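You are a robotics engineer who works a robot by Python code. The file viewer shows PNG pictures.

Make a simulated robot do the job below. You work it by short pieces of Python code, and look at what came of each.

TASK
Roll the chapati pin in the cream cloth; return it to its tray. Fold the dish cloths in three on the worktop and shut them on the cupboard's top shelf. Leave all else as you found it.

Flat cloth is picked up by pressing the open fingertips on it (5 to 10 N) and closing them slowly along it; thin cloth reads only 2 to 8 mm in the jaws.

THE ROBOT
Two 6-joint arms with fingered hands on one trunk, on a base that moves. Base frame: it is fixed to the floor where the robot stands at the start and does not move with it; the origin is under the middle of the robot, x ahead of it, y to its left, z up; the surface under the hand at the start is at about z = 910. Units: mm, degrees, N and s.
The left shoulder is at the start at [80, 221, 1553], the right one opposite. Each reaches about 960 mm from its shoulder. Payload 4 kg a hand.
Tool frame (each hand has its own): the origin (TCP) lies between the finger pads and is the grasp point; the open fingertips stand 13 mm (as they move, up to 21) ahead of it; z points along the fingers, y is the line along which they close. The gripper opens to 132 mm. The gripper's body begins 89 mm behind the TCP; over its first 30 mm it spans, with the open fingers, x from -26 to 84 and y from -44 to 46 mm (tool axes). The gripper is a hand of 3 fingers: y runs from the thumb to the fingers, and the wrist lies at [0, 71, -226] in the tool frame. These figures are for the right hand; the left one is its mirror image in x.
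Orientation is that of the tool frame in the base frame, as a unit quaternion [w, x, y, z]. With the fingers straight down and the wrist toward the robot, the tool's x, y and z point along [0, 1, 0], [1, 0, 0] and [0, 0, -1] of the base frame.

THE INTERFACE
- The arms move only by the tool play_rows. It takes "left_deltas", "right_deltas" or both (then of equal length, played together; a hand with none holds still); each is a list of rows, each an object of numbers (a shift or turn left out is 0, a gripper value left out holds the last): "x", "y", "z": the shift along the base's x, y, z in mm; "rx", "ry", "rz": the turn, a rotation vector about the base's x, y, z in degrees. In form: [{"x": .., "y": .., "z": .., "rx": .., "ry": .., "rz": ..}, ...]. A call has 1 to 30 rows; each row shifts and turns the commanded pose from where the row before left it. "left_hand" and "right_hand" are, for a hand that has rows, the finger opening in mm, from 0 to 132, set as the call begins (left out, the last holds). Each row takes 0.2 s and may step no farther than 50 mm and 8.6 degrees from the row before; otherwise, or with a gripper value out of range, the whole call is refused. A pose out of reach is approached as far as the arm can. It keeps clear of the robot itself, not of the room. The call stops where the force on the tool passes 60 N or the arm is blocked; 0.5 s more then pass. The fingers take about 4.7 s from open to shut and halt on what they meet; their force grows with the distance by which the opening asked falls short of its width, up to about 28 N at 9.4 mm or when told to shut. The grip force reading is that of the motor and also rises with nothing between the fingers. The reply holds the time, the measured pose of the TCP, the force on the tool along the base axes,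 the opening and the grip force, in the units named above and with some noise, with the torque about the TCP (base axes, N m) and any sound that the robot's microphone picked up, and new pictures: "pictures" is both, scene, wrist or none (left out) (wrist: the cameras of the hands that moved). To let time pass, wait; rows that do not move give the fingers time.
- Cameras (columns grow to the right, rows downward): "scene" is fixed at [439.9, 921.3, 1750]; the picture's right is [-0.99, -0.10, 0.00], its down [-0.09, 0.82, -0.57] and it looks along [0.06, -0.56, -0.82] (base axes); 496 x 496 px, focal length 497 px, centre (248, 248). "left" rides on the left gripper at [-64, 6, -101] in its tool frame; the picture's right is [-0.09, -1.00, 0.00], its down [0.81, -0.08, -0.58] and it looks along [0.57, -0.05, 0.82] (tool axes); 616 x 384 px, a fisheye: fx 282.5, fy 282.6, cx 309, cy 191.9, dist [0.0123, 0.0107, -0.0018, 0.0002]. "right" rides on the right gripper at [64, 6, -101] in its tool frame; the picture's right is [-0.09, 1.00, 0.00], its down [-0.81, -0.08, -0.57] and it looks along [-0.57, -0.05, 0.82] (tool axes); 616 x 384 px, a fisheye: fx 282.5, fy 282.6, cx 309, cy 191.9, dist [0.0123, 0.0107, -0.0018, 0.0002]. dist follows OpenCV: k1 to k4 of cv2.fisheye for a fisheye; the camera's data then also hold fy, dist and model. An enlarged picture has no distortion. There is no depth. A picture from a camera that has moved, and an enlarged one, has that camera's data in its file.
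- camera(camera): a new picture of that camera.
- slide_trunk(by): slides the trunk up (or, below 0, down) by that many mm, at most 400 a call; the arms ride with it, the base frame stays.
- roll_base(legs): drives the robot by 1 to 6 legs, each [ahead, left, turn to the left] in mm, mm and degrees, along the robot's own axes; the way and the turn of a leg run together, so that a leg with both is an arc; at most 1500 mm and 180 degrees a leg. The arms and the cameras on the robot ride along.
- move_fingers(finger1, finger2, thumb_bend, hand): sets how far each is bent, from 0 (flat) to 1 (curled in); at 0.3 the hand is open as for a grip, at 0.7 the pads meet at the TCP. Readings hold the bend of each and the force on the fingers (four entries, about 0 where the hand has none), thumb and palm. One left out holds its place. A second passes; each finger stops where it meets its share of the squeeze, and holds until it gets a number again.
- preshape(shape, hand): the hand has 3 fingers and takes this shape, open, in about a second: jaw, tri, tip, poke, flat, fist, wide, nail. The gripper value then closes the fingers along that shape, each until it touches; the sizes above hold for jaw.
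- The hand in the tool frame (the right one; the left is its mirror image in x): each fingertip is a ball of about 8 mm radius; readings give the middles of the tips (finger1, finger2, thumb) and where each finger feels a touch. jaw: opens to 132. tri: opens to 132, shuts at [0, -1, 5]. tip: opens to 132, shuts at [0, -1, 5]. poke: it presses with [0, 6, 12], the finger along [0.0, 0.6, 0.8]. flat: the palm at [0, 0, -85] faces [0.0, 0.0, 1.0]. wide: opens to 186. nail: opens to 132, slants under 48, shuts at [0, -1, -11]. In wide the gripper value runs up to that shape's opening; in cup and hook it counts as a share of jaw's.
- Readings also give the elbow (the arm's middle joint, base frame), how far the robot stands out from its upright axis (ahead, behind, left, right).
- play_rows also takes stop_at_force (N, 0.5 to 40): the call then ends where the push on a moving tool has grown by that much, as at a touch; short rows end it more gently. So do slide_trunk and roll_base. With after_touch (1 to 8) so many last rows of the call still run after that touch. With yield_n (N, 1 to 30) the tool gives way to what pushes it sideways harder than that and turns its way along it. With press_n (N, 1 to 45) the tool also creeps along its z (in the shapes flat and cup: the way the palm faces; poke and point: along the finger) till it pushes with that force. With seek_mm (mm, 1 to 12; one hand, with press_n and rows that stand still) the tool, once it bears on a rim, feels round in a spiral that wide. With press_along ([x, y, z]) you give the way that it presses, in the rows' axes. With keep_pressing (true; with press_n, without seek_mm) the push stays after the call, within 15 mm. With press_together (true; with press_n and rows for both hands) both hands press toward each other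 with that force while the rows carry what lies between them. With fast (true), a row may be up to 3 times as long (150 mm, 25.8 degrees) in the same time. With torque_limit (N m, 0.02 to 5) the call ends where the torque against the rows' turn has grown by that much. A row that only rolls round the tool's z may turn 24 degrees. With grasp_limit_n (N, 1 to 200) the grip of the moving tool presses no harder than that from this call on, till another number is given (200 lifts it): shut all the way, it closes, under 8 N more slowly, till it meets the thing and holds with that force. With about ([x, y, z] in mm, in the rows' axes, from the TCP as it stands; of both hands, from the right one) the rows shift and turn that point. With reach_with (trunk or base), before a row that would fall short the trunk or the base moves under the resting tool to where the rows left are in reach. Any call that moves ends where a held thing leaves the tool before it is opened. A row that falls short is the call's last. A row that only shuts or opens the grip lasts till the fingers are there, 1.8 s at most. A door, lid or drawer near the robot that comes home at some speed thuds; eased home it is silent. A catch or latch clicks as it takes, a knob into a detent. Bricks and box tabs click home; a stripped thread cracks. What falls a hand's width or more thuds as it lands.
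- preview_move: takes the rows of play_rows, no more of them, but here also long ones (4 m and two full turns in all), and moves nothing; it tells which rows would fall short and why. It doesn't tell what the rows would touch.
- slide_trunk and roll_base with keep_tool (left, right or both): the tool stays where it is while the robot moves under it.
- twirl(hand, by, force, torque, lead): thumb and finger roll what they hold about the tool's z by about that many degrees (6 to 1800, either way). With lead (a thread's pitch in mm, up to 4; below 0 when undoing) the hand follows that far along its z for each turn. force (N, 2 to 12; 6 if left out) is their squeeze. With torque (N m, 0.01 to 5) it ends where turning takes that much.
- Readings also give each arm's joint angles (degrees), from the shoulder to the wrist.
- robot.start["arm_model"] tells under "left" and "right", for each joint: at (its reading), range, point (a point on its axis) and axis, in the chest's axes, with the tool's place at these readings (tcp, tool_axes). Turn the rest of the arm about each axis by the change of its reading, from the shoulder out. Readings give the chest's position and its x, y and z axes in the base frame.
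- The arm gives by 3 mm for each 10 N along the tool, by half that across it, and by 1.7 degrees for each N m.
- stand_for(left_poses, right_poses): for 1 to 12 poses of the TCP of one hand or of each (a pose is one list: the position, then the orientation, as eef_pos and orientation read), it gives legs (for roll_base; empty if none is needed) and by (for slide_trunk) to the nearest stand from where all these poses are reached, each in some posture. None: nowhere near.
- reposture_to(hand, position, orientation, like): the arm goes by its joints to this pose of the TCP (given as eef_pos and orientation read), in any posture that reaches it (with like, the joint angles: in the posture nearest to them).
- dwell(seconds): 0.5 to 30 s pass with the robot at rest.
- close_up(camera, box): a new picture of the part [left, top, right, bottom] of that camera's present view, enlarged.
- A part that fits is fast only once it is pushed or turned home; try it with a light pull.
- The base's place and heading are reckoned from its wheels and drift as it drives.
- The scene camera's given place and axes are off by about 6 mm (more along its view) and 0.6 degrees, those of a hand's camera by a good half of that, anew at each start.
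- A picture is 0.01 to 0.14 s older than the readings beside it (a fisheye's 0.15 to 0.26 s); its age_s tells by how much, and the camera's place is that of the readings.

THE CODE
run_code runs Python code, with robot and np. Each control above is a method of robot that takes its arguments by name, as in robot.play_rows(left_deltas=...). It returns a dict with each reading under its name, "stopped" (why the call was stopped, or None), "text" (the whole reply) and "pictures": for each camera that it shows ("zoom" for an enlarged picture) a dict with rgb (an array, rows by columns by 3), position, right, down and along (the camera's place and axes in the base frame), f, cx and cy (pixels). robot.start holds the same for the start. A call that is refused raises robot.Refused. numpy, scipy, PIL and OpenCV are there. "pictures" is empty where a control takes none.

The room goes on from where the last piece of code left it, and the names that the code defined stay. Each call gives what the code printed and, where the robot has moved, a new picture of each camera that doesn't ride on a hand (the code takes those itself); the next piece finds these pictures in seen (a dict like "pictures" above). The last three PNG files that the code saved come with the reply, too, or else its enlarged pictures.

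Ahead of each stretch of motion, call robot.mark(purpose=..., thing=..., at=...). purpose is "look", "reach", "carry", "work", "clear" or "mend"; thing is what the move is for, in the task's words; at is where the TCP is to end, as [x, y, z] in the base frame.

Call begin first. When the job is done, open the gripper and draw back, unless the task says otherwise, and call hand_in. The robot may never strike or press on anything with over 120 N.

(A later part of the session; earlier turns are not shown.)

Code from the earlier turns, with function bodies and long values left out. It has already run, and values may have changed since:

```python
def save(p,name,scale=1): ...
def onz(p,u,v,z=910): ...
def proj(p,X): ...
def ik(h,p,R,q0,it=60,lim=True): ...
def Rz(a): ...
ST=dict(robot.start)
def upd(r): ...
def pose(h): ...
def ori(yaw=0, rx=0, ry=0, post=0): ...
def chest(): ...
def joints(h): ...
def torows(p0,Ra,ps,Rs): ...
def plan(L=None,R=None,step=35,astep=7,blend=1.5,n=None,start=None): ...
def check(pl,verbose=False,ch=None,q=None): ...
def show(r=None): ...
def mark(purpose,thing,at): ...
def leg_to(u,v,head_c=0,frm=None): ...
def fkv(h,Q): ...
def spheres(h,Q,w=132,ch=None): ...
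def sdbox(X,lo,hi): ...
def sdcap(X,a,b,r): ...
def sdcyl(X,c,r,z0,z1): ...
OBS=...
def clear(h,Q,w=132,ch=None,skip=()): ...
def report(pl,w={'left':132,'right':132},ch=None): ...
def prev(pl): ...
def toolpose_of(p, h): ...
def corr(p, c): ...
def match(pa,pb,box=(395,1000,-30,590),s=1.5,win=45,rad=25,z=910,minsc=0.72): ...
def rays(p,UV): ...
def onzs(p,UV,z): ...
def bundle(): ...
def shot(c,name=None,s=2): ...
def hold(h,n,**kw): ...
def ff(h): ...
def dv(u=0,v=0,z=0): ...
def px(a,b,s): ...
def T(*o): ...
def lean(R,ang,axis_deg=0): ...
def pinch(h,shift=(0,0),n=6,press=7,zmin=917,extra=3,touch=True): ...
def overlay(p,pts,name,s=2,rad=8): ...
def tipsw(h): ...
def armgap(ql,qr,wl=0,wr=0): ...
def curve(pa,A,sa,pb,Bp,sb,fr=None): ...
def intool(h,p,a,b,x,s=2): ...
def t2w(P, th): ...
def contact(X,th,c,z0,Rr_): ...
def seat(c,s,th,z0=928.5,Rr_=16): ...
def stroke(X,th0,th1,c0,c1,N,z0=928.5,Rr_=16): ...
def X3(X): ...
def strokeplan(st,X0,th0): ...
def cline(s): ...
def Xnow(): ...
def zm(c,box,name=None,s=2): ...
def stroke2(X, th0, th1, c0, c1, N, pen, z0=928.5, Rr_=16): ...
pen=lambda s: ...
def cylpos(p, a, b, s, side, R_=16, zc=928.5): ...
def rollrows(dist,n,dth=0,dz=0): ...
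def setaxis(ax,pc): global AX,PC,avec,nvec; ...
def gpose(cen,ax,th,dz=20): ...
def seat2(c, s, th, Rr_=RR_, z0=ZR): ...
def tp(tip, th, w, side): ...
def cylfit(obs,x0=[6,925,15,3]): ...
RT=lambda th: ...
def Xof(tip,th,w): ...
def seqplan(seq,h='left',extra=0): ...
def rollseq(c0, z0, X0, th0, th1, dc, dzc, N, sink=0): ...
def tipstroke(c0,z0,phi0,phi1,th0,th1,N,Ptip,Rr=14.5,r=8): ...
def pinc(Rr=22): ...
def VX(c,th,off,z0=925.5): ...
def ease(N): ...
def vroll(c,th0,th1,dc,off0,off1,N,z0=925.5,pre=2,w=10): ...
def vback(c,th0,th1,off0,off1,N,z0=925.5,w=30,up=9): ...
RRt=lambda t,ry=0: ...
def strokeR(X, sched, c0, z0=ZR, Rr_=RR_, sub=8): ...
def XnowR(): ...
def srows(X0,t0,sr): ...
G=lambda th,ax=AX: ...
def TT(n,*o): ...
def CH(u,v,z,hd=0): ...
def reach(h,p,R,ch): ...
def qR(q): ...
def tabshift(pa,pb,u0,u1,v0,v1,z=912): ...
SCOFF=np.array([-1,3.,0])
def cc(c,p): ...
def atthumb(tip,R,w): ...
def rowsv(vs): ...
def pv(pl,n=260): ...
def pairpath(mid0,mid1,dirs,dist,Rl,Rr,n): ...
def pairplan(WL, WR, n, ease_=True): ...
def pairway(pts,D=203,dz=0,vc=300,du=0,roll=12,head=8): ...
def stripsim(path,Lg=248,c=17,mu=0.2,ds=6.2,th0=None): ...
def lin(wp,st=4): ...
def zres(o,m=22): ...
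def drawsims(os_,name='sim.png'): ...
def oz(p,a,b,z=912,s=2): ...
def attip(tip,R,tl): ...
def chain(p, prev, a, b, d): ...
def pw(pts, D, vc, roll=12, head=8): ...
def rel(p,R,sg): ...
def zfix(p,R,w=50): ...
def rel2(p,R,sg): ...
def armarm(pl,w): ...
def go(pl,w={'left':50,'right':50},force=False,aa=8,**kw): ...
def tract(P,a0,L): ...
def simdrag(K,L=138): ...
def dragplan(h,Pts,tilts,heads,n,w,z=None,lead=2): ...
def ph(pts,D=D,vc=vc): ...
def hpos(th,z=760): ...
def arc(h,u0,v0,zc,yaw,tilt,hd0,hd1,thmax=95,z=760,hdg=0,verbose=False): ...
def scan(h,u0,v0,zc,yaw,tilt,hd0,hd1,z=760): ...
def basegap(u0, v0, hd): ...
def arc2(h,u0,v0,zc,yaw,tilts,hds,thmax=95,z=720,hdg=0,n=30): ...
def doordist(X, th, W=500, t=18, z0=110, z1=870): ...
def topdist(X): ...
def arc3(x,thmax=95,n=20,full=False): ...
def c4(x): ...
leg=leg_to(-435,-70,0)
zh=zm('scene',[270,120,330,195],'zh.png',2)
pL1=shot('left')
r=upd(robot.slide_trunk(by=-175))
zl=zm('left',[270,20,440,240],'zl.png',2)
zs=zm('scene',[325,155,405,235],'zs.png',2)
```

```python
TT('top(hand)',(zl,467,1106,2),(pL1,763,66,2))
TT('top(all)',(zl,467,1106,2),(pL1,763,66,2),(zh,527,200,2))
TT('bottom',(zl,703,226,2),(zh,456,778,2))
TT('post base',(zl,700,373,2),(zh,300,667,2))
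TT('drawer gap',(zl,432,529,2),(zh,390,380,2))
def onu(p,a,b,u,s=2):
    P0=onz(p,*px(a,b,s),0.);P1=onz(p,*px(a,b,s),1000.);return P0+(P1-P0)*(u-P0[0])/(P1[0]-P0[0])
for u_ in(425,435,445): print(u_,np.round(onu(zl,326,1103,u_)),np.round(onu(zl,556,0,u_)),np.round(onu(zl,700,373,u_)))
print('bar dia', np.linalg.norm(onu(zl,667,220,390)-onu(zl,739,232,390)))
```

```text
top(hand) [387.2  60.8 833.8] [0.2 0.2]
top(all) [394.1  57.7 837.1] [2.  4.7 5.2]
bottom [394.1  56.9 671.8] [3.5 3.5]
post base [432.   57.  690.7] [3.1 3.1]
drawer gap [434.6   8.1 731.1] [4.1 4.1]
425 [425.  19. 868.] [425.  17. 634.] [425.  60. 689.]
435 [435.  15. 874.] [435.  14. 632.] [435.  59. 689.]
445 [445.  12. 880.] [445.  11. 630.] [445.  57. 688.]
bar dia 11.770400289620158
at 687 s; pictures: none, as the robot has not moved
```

```python
HG=np.array([434.,508.]);hb=np.array([-42.,-449.])
Rh0=pose('left')[1];pg=hpos(0,755)+Rh0[:,2]*13
pre=pg-Rh0[:,2]*52
OBS0=dict(OBS)
OBS={'top':topdist,'door':lambda X:doordist(X,0),'wok':OBS0['wok'],'wokh':OBS0['wokh']}
pl=plan(L=[(pre,Rh0,28)],blend=1)
mark('reach','cupboard door handle',pg)
r=go(pl,w={'left':32,'right':22},lh=32)
pL2=shot('left','l.png',2);zs=zm('scene',[275,125,345,195],'zs.png',2)
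print(np.round(tipsw('left'),1));print(np.round(proj(zs,tipsw('left'))*2))
```

```text
left rows 5 maxerr 0.0 margin [101.  75.  33. 134.  66. 106.] qend [ -5.  22.  96. -30. -44. -65.] dq 5 minelbow z 647 minwrist z 798
left {'top': 94, 'door': 54, 'wok': 250, 'wokh': 371}
arm-arm 255 (np.int64(0), np.int64(8), np.int64(6))
left [356.6  75.1 761.5] z [0.89, -0.42, -0.17] y [-0.4, -0.91, 0.1] F [ 2.3  1.1 -4.7] w 31.5 gf 0.0 q [ -5.  22.  97. -30. -45. -65.]
right [  17.2 -280.4  669.8] z [0.94, -0.01, -0.34] y [0.33, -0.21, 0.92] F [ 0.1 -2.4 -4.6] w 22.6 gf 0.0 q [  0. -22. 147.   8. -94.   9.]
t 688.9 chest [-444.2  -68.5 1012.1] {}
[[348.6  51.  752.2]
 [354.   52.5 774.5]
 [370.5  96.2 758.2]]
[[571. 547.]
 [555. 461.]
 [386. 647.]]
at 689 s; pictures: scene, l.png, zs.png
```

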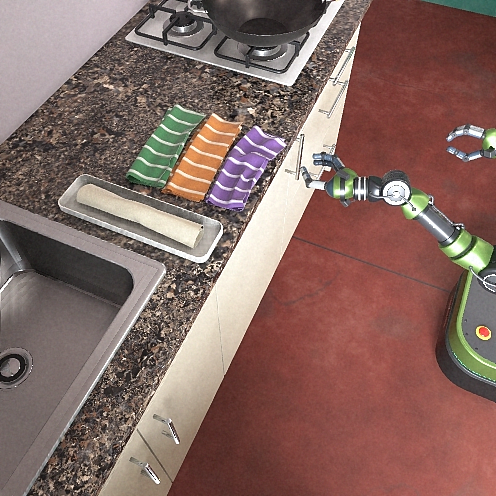

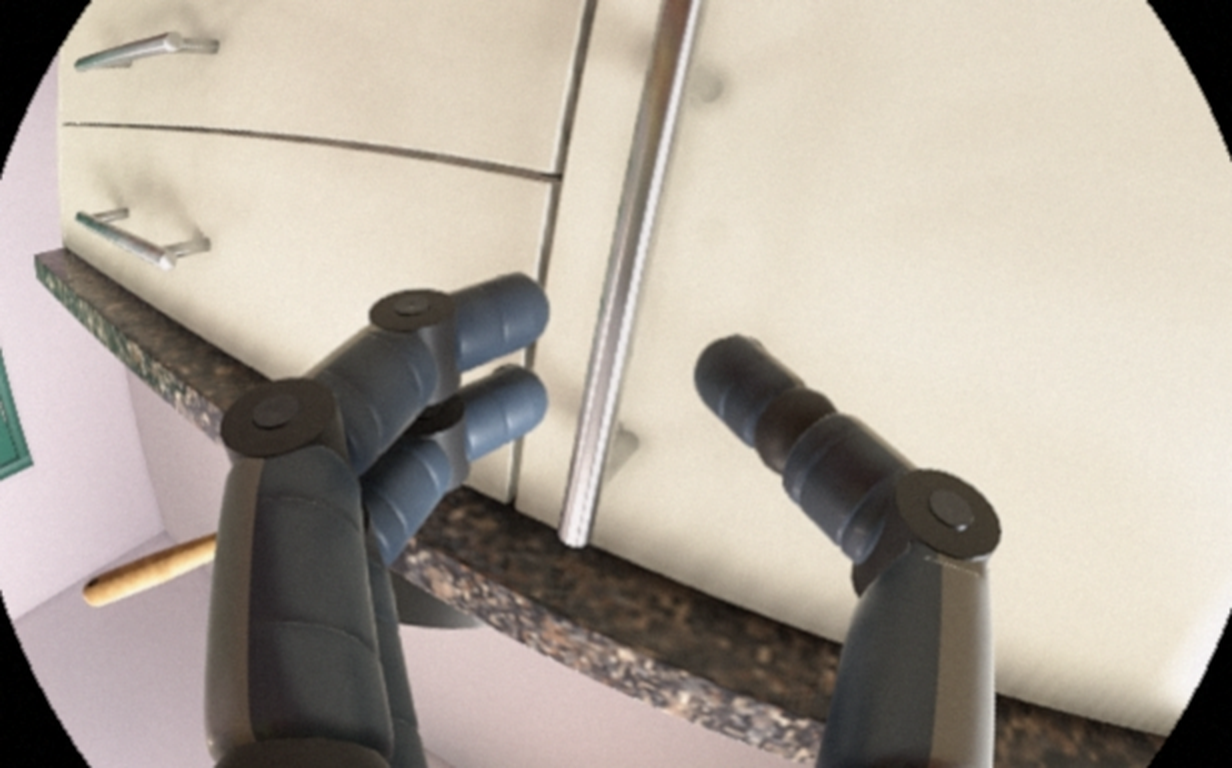

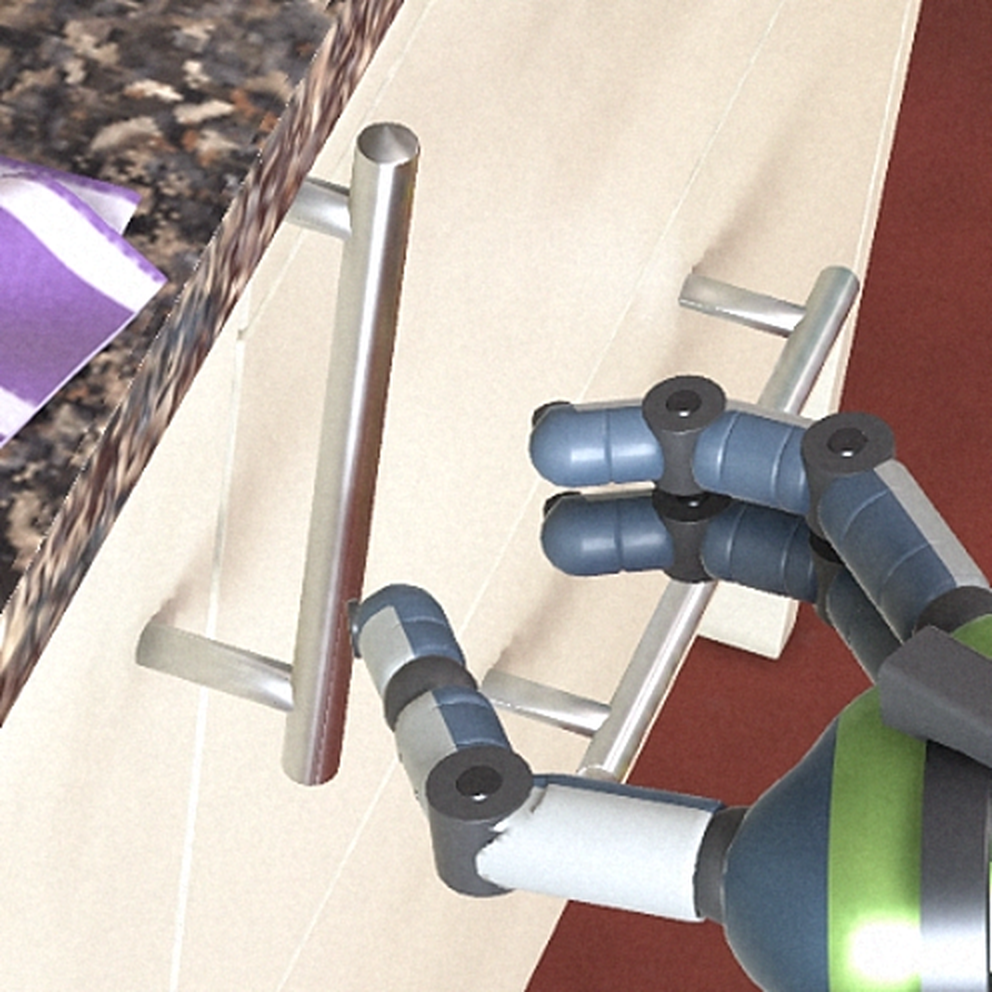

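```python
SCOFF=SCOFF+np.array([3.5,3,0])
zs=zm('scene',[275,125,345,195]);print(np.round(proj(zs,tipsw('left'))*2))
TT('top(hand)',(zl,467,1106,2),(pL1,763,66,2),(pL2,574,536,2))
TT('top',(pL2,574,536,2),(zs,387,143,2))
TT('postbase',(pL2,706,88,2),(zs,146,644,2))
TT('postbase',(pL2,706,88,2),(zl,700,373,2))
for u_ in(388,392,396): print(np.round(onu(pL2,613,340,u_),1),np.round(onu(pL2,679,10,u_),1),np.linalg.norm(onu(pL2,624,210,u_)-onu(pL2,661,218,u_)),np.linalg.norm(onu(zl,667,220,u_)-onu(zl,739,232,u_)))
```

```text
[[593. 542.]
 [578. 456.]
 [409. 642.]]
top(hand) [386.6  61.1 833.9] [0.4 0.5 0.6]
top [397.2  58.6 843. ] [0.8 0.8]
postbase [435.3  57.3 691.1] [0.8 0.8]
postbase [438.5  57.6 689.3] [1.1 1.1]
[388.   61.  765.8] [388.   60.3 677.7] 10.12202755032717 11.673917988140504
[392.   59.6 767.3] [392.   58.9 676.7] 10.419650856231687 11.866882591099925
[396.   58.2 768.9] [396.   57.5 675.6] 10.7172741621362 12.059847194059689
at 689 s; pictures: 1174_zoom.png
```

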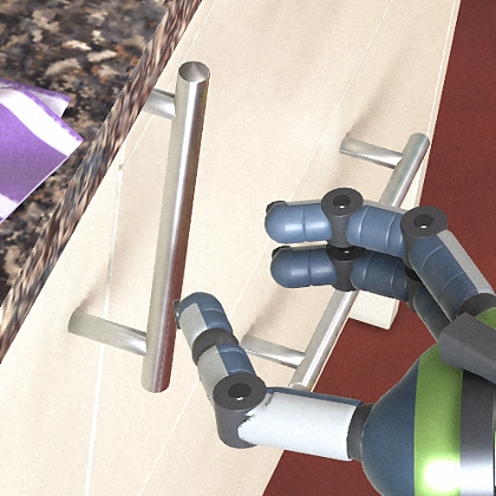

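```python
SCOFF=np.array([0.6,8.2,0])
HG=np.array([437.,508.]);hb=np.array([394.5-437,59.-508])
Rh0=pose('left')[1];pg=hpos(0,755)+Rh0[:,2]*13
pl=plan(L=[(pg,Rh0,16)],blend=1)
mark('reach','cupboard door handle',pg)
r=go(pl,w={'left':32,'right':22})
if r is not None and not r['stopped']:
    r=hold('left',6,left_hand=0);show(r);ff('left')
pL2=shot('left','l.png',2);zs=zm('scene',[265,125,335,195],'zs.png',2)
```

```text
left rows 5 maxerr 0.1 margin [101.  89.  52. 129.  71. 107.] qend [ -6.  29.  83. -35. -41. -59.] dq 3 minelbow z 682 minwrist z 799
left {'top': 87, 'door': 8, 'wok': 231, 'wokh': 355}
arm-arm 252 (np.int64(4), np.int64(12), np.int64(6))
left [406.9  53.8 753.3] z [0.89, -0.42, -0.17] y [-0.4, -0.91, 0.1] F [ 1.8  0.9 -4.8] w 31.5 gf 0.1 q [ -7.  29.  84. -36. -41. -59.]
right [  17.2 -280.5  669.8] z [0.94, -0.0, -0.34] y [0.33, -0.21, 0.92] F [ 0.5 -2.2 -4.7] w 22.6 gf 0.2 q [  0. -22. 147.   8. -94.   9.]
t 690.3 chest [-444.   -68.7 1012.1] {}
left [407.2  54.4 752.6] z [0.89, -0.42, -0.17] y [-0.4, -0.91, 0.1] F [ 4.3  3.1 -4.8] w 0.0 gf 27.8 q [ -7.  29.  84. -36. -41. -59.]
right [  17.3 -280.2  669.7] z [0.94, -0.01, -0.34] y [0.33, -0.21, 0.92] F [ 0.7 -2.3 -4.8] w 22.6 gf 0.0 q [  0. -22. 147.   8. -94.   9.]
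t 692.6 chest [-443.7  -68.4 1012.1] {}
left ff [0.1, 0.0, 0.0, 0.0, 0.0, 0.0] tips [[-12.9, 2.0, 2.7], [11.8, 0.8, 3.5], [-0.3, -0.2, 0.7]] bend [0.73, 0.73, 0.71]
at 693 s; pictures: scene, l.png, zs.png
```

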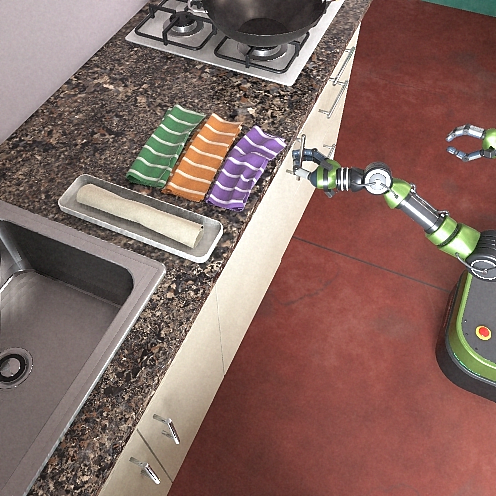

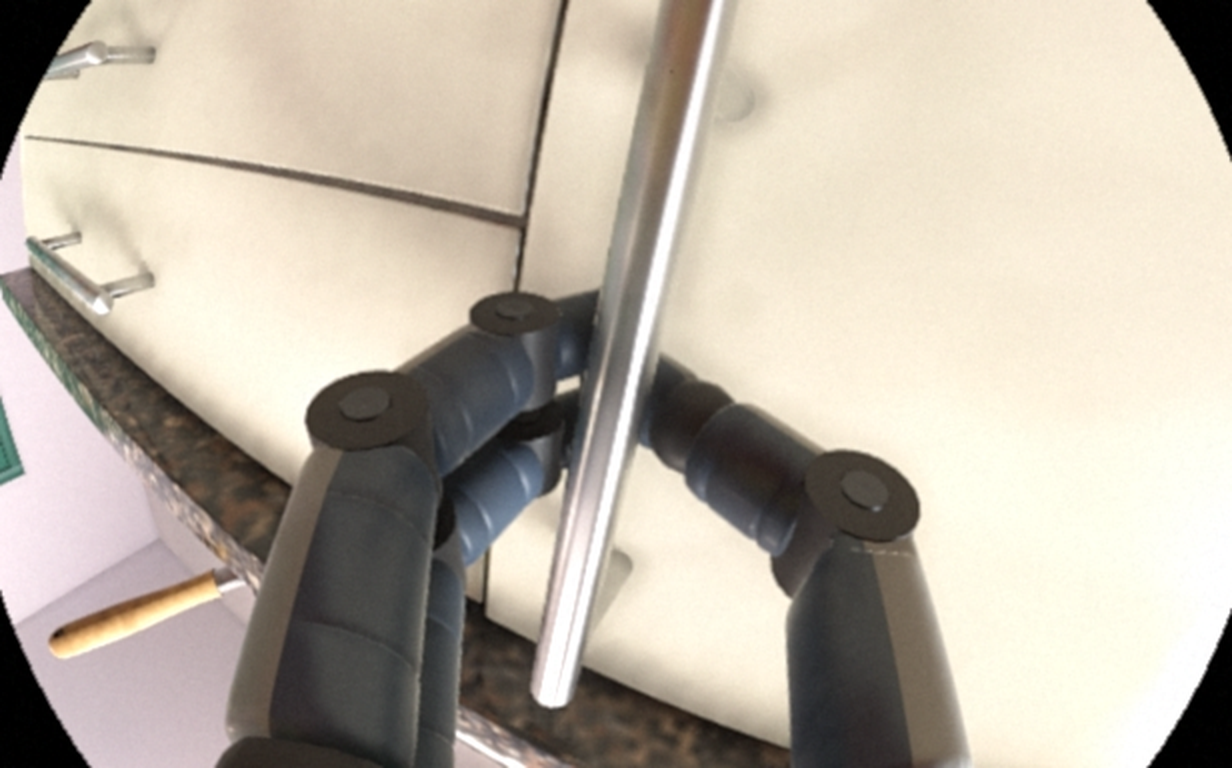

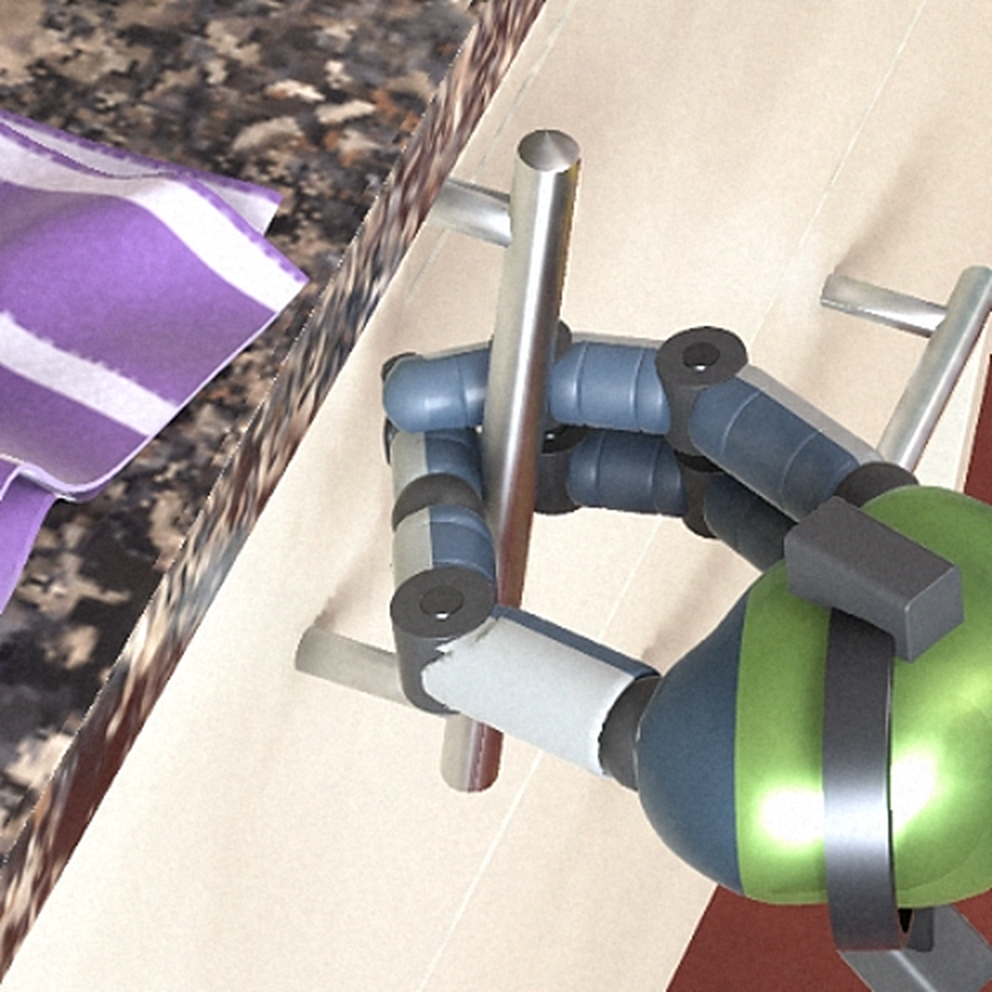

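```python
def doorpose(th,z=755,off=17):
    R=ori(-84,0,-80,np.interp(th,[0,46.5,93,110],[-25,-47,-50,-56]));return hpos(th,z)+R[:,2]*off,R
def doorplan(th0,th1,wt):
    f=np.cumsum(wt)/np.sum(wt);p0,R0_=pose('left');e=p0-doorpose(th0)[0]
    ths=th0+(th1-th0)*f
    ps_=np.array([doorpose(t)[0]+e*(1-x) for t,x in zip(ths,f)]);Rs=np.array([doorpose(t)[1] for t in ths])
    return {'left':dict(ps=ps_,Rs=Rs,rows=torows(p0,R0_,ps_,Rs))},ths
pl,ths=doorplan(0.4,40,[.15,.3,.5,.75]+[1]*10+[.7,.35])
OBS={'top':topdist,'wok':OBS0['wok'],'wokh':OBS0['wokh']}
check(pl);X,r_,_,_=spheres('left',pl['left']['sim']['q'],0);print('door',min((doordist(X[i],ths[i])-r_).min() for i in range(len(ths))))
mark('work','cupboard door',pl['left']['ps'][-1])
r=go(pl,w={'left':0,'right':22})
if r is not None:
    print(r['stopped'],[l for l in r['text'].split('\n') if 'sound' in l.lower() or 'heard' in l.lower()]);ff('left')
    pL2=shot('left','l.png',2);pS=shot('scene','s.png',2)
```

```text
left rows 16 maxerr 0.1 margin [ 82.  62.  19. 129.  62.  51.] qend [  25.   -4.  128.   35.  -53. -121.] dq 7 minelbow z 636 minwrist z 799
door 10.15186209380363
left rows 16 maxerr 0.1 margin [ 82.  62.  19. 129.  62.  51.] qend [  25.   -4.  128.   35.  -53. -121.] dq 7 minelbow z 636 minwrist z 799
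left {'top': 88, 'wok': 237, 'wokh': 364}
arm-arm 254 (np.int64(0), np.int64(12), np.int64(6))
left [126.8 178.7 753.3] z [0.71, -0.68, -0.17] y [-0.67, -0.73, 0.11] F [ 2.6  0.6 -5.1] w 0.0 gf 28.2 q [  25.   -5.  130.   35.  -53. -120.]
right [  17.1 -280.2  669.8] z [0.94, -0.01, -0.34] y [0.33, -0.21, 0.92] F [ 0.9 -2.  -4.8] w 22.6 gf 0.0 q [  0. -22. 147.   8. -94.   9.]
t 696.3 chest [-445.   -68.2 1012.1] {}
None []
left ff [0.1, 0.0, 0.0, 0.0, 0.1, 0.0] tips [[-12.9, 2.0, 2.7], [11.8, 0.8, 3.5], [-0.3, 1.8, 1.6]] bend [0.73, 0.73, 0.71]
at 698 s; pictures: scene, l.png, s.png
```

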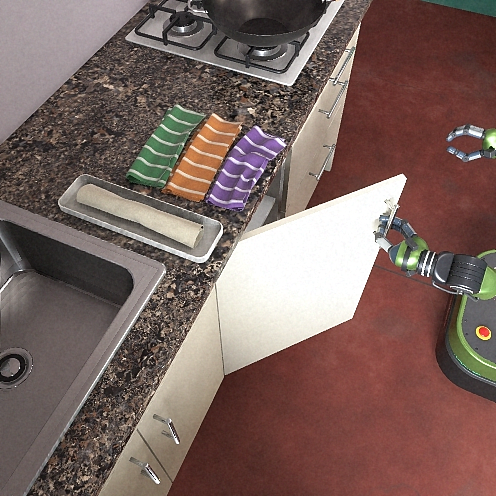

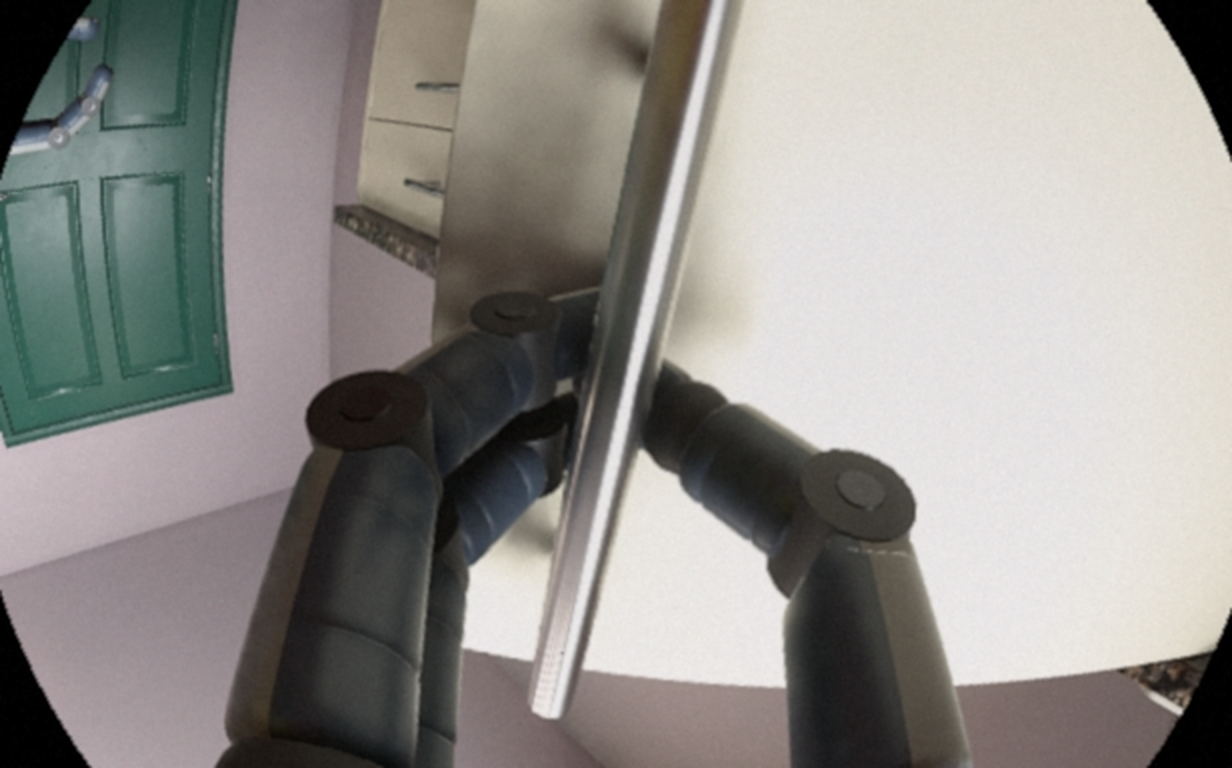

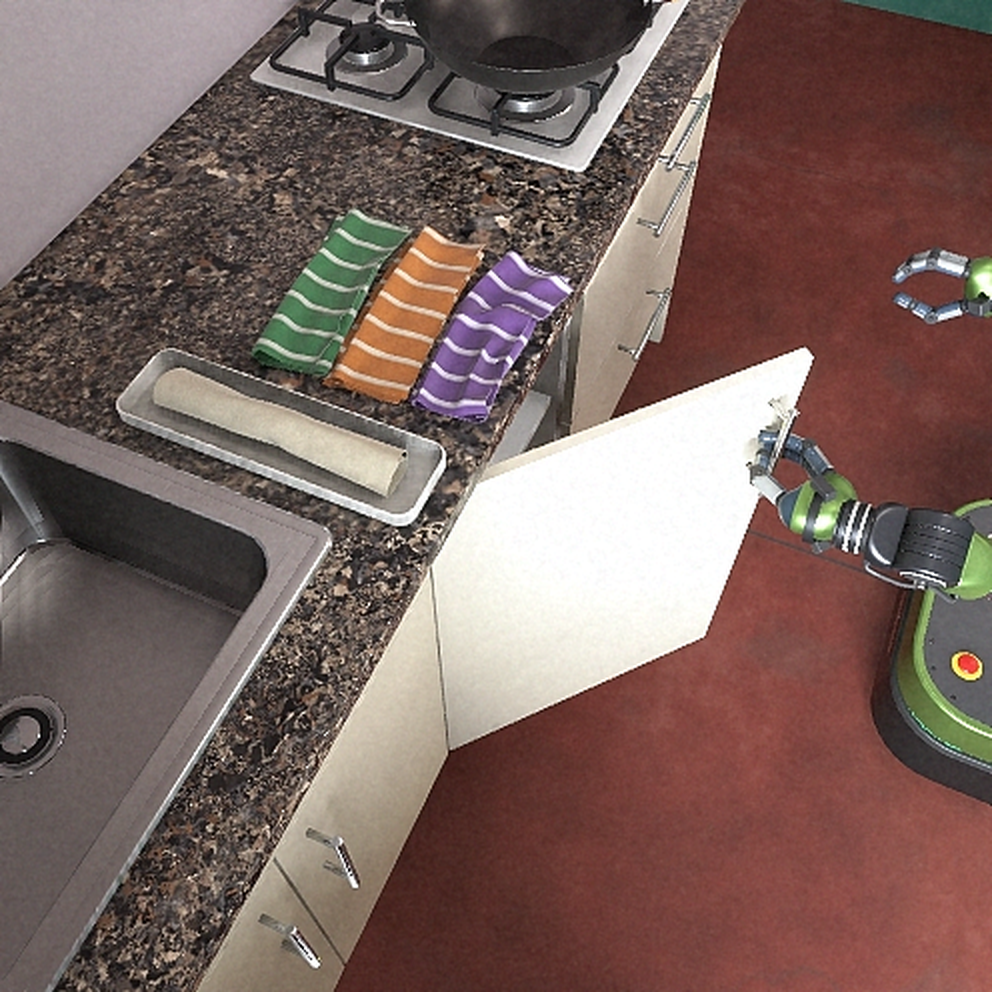

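```python
pl,ths=doorplan(40,86,[.35,.7]+[1]*12+[.8,.6,.35])
check(pl);X,r_,_,_=spheres('left',pl['left']['sim']['q'],0);print('door',min((doordist(X[i],ths[i])-r_).min() for i in range(len(ths))))
mark('work','cupboard door',doorpose(96)[0])
r=go(pl,w={'left':0,'right':22})
if r is not None:
    print(r['stopped'],ST['left_wrist_force'])
    pL2=shot('left','l.png',2);pS=shot('scene','s.png',2)
    pl,ths=doorplan(86,97,[.6,1,1,1,1,1,.6])
    check(pl);X,r_,_,_=spheres('left',pl['left']['sim']['q'],0);print('door',[round((doordist(X[i],ths[i])-r_).min()) for i in range(len(ths))])
```

```text
left rows 17 maxerr 0.1 margin [36. 62. 18. 89. 29. 18.] qend [  71.   23.   92.   75.  -86. -154.] dq 6 minelbow z 636 minwrist z 799
door 8.51660067385447
left rows 17 maxerr 0.1 margin [36. 62. 18. 89. 29. 18.] qend [  71.   23.   92.   75.  -86. -154.] dq 6 minelbow z 636 minwrist z 799
left {'top': 280, 'wok': 458, 'wokh': 559}
arm-arm 304 (np.int64(1), np.int64(12), np.int64(12))
left [ -2.5 506.7 751.7] z [0.63, -0.75, -0.18] y [-0.75, -0.66, 0.1] F [ 2.3  0.1 -5. ] w 0.0 gf 28.0 q [  72.   23.   93.   75.  -86. -154.]
right [  17.2 -279.8  669.9] z [0.94, -0.01, -0.34] y [0.33, -0.21, 0.92] F [ 0.7 -2.3 -4.7] w 22.6 gf 0.0 q [  1. -22. 147.   8. -94.   9.]
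t 702.4 chest [-445.   -67.3 1012.1] {}
None [2.2, -0.6, -5.0]
left rows 7 maxerr 0.1 margin [34. 86. 56. 87. 28.  7.] qend [  73.   38.   68.   77.  -87. -165.] dq 5 minelbow z 687 minwrist z 798
door [11, 11, 11, 12, 12, 12, 12]
at 702 s; pictures: scene, l.png, s.png
```

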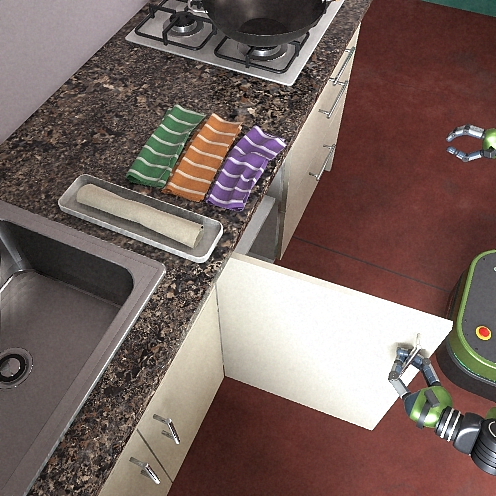

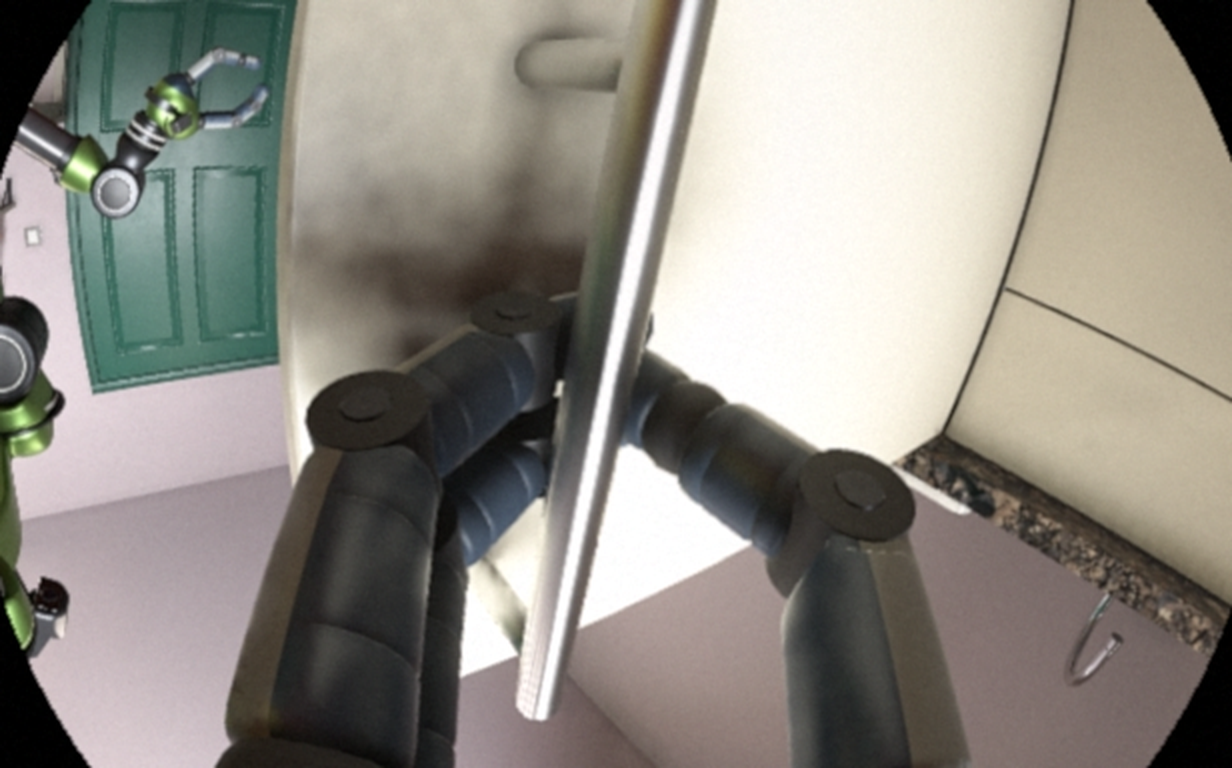

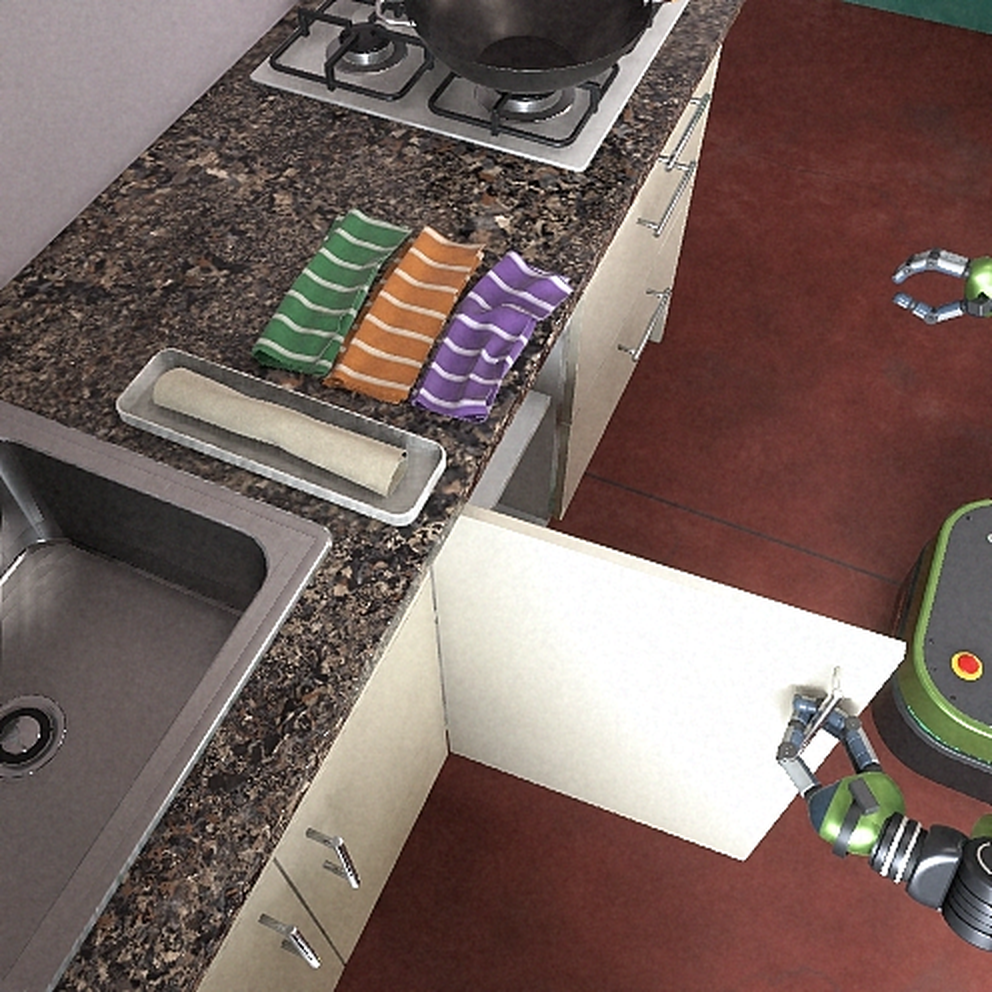

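```python
pl,ths=doorplan(86,96,[.6,1,1,1,1,1,.6])
r=go(pl,w={'left':0,'right':22},stop_at_force=6)
print(r['stopped'],ST['left_wrist_force'])
pL2=shot('left','l.png',2);pS=shot('scene','s.png',2);zs=zm('scene',[215,150,315,280],'zs.png',2)
```

```text
left rows 7 maxerr 0.2 margin [34. 88. 56. 87. 28.  9.] qend [  73.   36.   71.   77.  -87. -163.] dq 4 minelbow z 687 minwrist z 798
left {'top': 388, 'wok': 748, 'wokh': 754}
arm-arm 399 (np.int64(0), np.int64(14), np.int64(14))
STOPPED stopped in row 6 (left hand): the force on the tool changed by as much as was asked; the commanded pose now lies on the row's line, as far along as the tool got
left [  2.6 564.1 751.1] z [0.64, -0.75, -0.17] y [-0.75, -0.65, 0.1] F [-0.6 -2.2  0.9] w 0.0 gf 28.3 q [  73.   32.   79.   76.  -86. -160.]
right [  17.2 -279.4  670.1] z [0.94, -0.01, -0.34] y [0.33, -0.21, 0.92] F [ 1.2 -2.1 -4.7] w 22.6 gf 0.0 q [  0. -22. 147.   8. -94.   9.]
t 705.7 chest [-445.   -67.1 1012.1] {}
stopped in row 6 (left hand): the force on the tool changed by as much as was asked; the commanded pose now lies on the row's line, as far along as the tool got [-1.3, -1.9, 0.9]
at 706 s; pictures: scene, l.png, s.png, zs.png
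```

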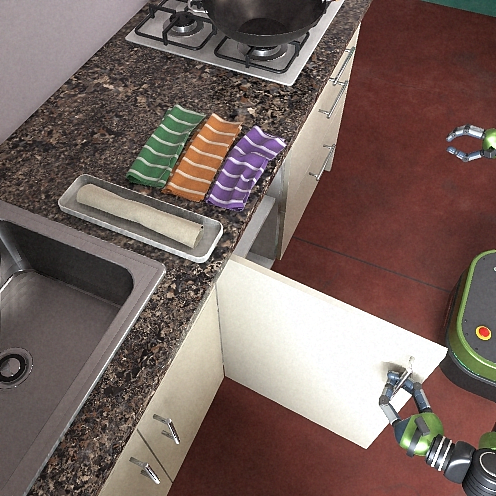

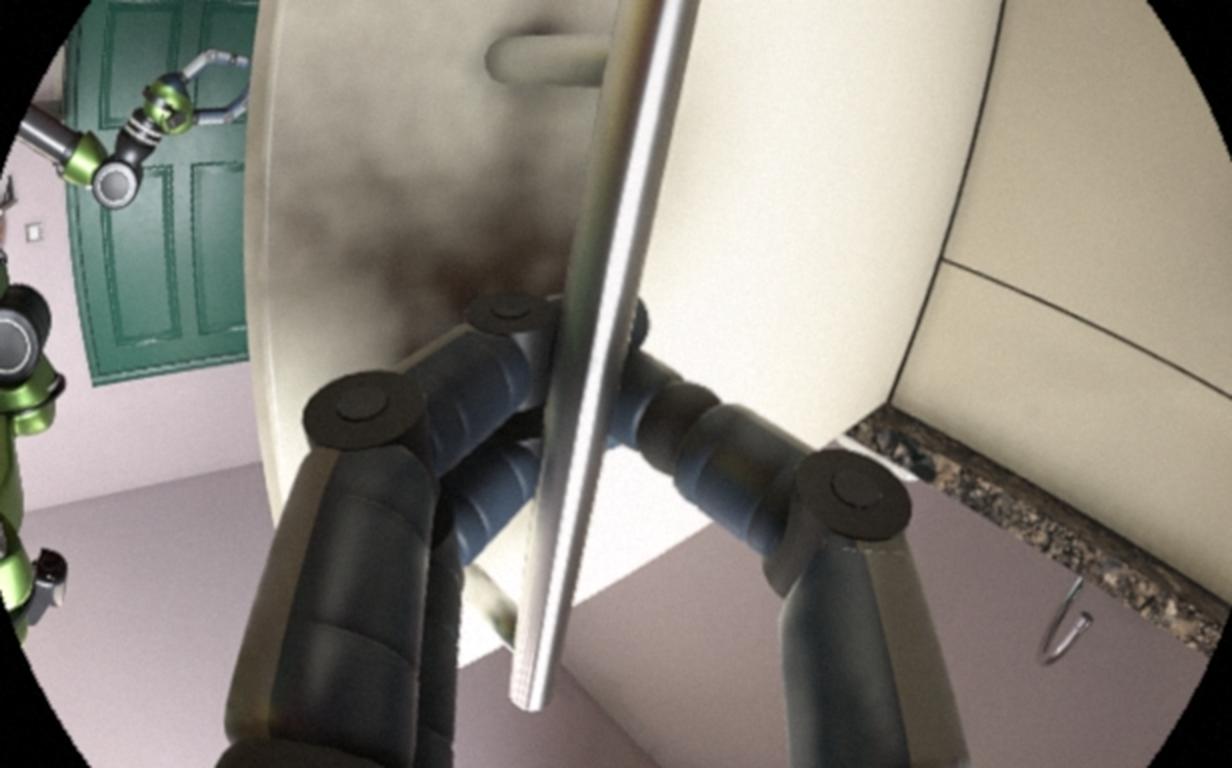

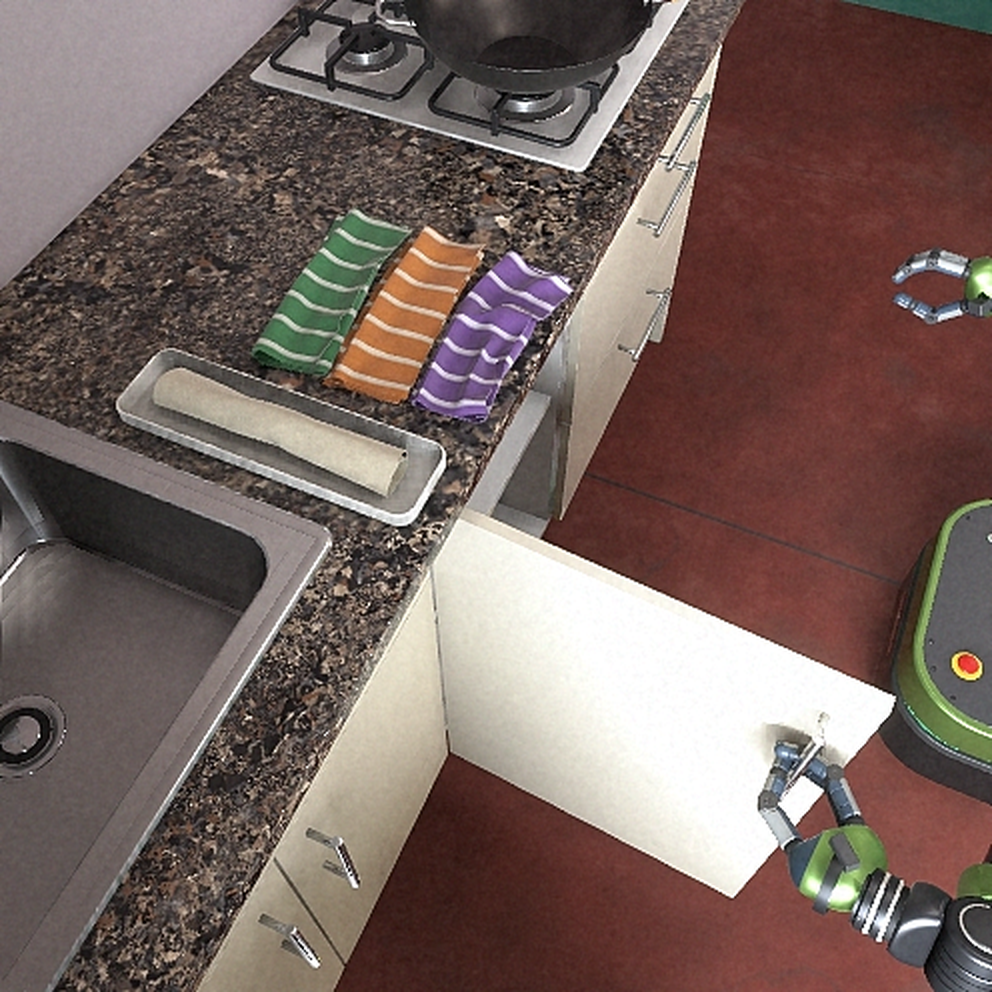

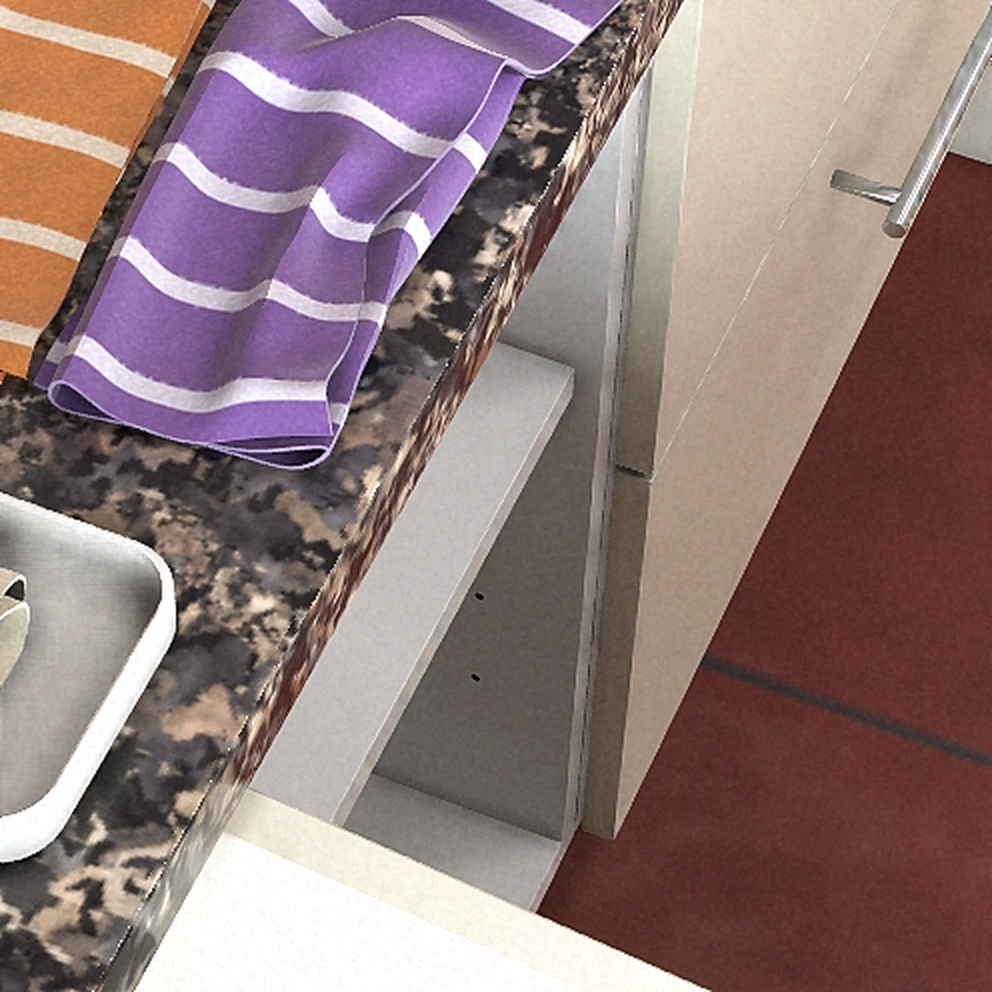

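```python
def onv(p,a,b,v,s=2):
    P0=onz(p,*px(a,b,s),0.);P1=onz(p,*px(a,b,s),1000.);return P0+(P1-P0)*(v-P0[1])/(P1[1]-P0[1])
for v_ in(28,33,38):
    print(v_,'shelf corner',np.round(onv(zs,573,367,v_)),'under',np.round(onv(zs,571,397,v_)),'floor corner',np.round(onv(zs,560,842,v_)),'holes',np.round(onv(zs,479,596,v_)),np.round(onv(zs,476,677,v_)))
print('drawer bottom corner',np.round(onv(zs,615,838,12)),np.round(onv(zs,583,832,12)),'gap',np.round(onv(zs,652,474,12)))
print('door top corners',oz(pS,893,709,872),oz(pS,895,696,872),oz(pS,460,517,872),'bottom',oz(pS,734,896,105),oz(pS,450,750,105))
```

```text
28 shelf corner [468.  28. 520.] under [468.  28. 500.] floor corner [455.  28. 163.] holes [505.  28. 339.] [504.  28. 276.]
33 shelf corner [466.  33. 526.] under [466.  33. 507.] floor corner [454.  33. 171.] holes [503.  33. 346.] [503.  33. 283.]
38 shelf corner [465.  38. 532.] under [465.  38. 513.] floor corner [452.  38. 179.] holes [501.  38. 354.] [501.  38. 290.]
drawer bottom corner [432.  12. 159.] [449.  12. 154.] gap [433.  12. 448.]
door top corners [-63. 533. 872.] [-62. 519. 872.] [395. 505. 872.] bottom [-68. 521. 105.] [440. 490. 105.]
at 706 s; pictures: none, as the robot has not moved
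```

```python
HG=np.array([434.,508.]);THD=93.5
print('door edge model',HG+(Rz(-THD)@[0,-497,0])[:2])
def jpath(h,qs,n=None,ch=None,astep=7.5,step=40):
    from scipy.interpolate import PchipInterpolator
    cp,cR=ch if ch is not None else chest()
    qs=np.array(qs,float);t=np.linspace(0,1,len(qs));tt=np.linspace(0,1,200)
    Q=PchipInterpolator(t,qs)(tt);p,R,_=fkv(h,Q);p=p@cR.T+cp;R=cR@R
    return p,R,Q
def ikc(h,p,R,q0=None,ch=None):
    cp,cR=ch if ch is not None else chest()
    return ik(h,cR.T@(np.array(p,float)-cp),cR.T@R,joints(h) if q0 is None else q0,80)
p0,R0_=pose('left')
p1=p0+R0_[:,1]*3-R0_[:,2]*45
q1,e=ikc('left',p1,R0_);print(np.round(q1),e)
pLf=np.array([-50,140,575.]);RLf=ori(12,0,-58,-8);pRf=np.array([-50,-68,575.]);RRf=ori(-12,0,-58,8)
q3,e=ikc('left',pLf,RLf,[0,-10,110,7,-80,10]);print(np.round(q3),e)
print(ikc('right',pRf,RRf))
OBS={'top':topdist,'door':lambda X:doordist(X,THD),'wok':OBS0['wok'],'wokh':OBS0['wokh']}
for q2,q2b in [([80,5,100,65,-90,-135],[50,-25,118,35,-90,-70]),([82,10,95,66,-88,-140],[52,-22,112,38,-88,-75]),([84,12,95,66,-85,-145],[55,-20,110,40,-90,-80])]:
    p,R,Q=jpath('left',[q1,q2,q2b,q3])
    cl=clear('left',Q,26);print(q2,q2b,{k:int(v.min()) for k,v in cl.items()},np.round(cl['door'].min(1)[::20]));print(np.round(p[::25]).tolist())
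```

```text
door edge model [-62.1 538.3]
[  77.   36.   73.   78.  -89. -163.] 0.01688236121550317
[  9. -32. 142.  13. -94.  -6.] 0.049324797808274826
(array([-48.3, -17. , 132. ,  -5.7, -95.8,  46.2]), np.float64(0.008934128557067064))
[80, 5, 100, 65, -90, -135] [50, -25, 118, 35, -90, -70] {'top': 409, 'door': -17, 'wok': 647, 'wokh': 670} [ 32.  -3. -15.  17.  51. 109. 166. 194. 225. 261.]
[[-28.0, 596.0, 759.0], [-60.0, 552.0, 711.0], [-75.0, 497.0, 670.0], [-78.0, 437.0, 630.0], [-54.0, 332.0, 568.0], [-50.0, 235.0, 515.0], [-51.0, 196.0, 509.0], [-53.0, 167.0, 528.0]]
[82, 10, 95, 66, -88, -140] [52, -22, 112, 38, -88, -75] {'top': 409, 'door': -5, 'wok': 647, 'wokh': 670} [ 32.  18.   9.  -4.  25.  77. 147. 179. 215. 256.]
[[-28.0, 596.0, 759.0], [-67.0, 578.0, 720.0], [-82.0, 538.0, 679.0], [-83.0, 481.0, 633.0], [-50.0, 369.0, 565.0], [-40.0, 254.0, 505.0], [-44.0, 200.0, 492.0], [-52.0, 164.0, 513.0]]
[84, 12, 95, 66, -85, -145] [55, -20, 110, 40, -90, -80] {'top': 409, 'door': 3, 'wok': 647, 'wokh': 670} [ 32.  35.  27.  20.   8.  64. 138. 167. 205. 251.]
[[-28.0, 596.0, 759.0], [-75.0, 598.0, 729.0], [-91.0, 566.0, 690.0], [-92.0, 511.0, 641.0], [-57.0, 395.0, 572.0], [-42.0, 270.0, 511.0], [-46.0, 203.0, 490.0], [-54.0, 163.0, 507.0]]
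at 706 s; pictures: none, as the robot has not moved
```

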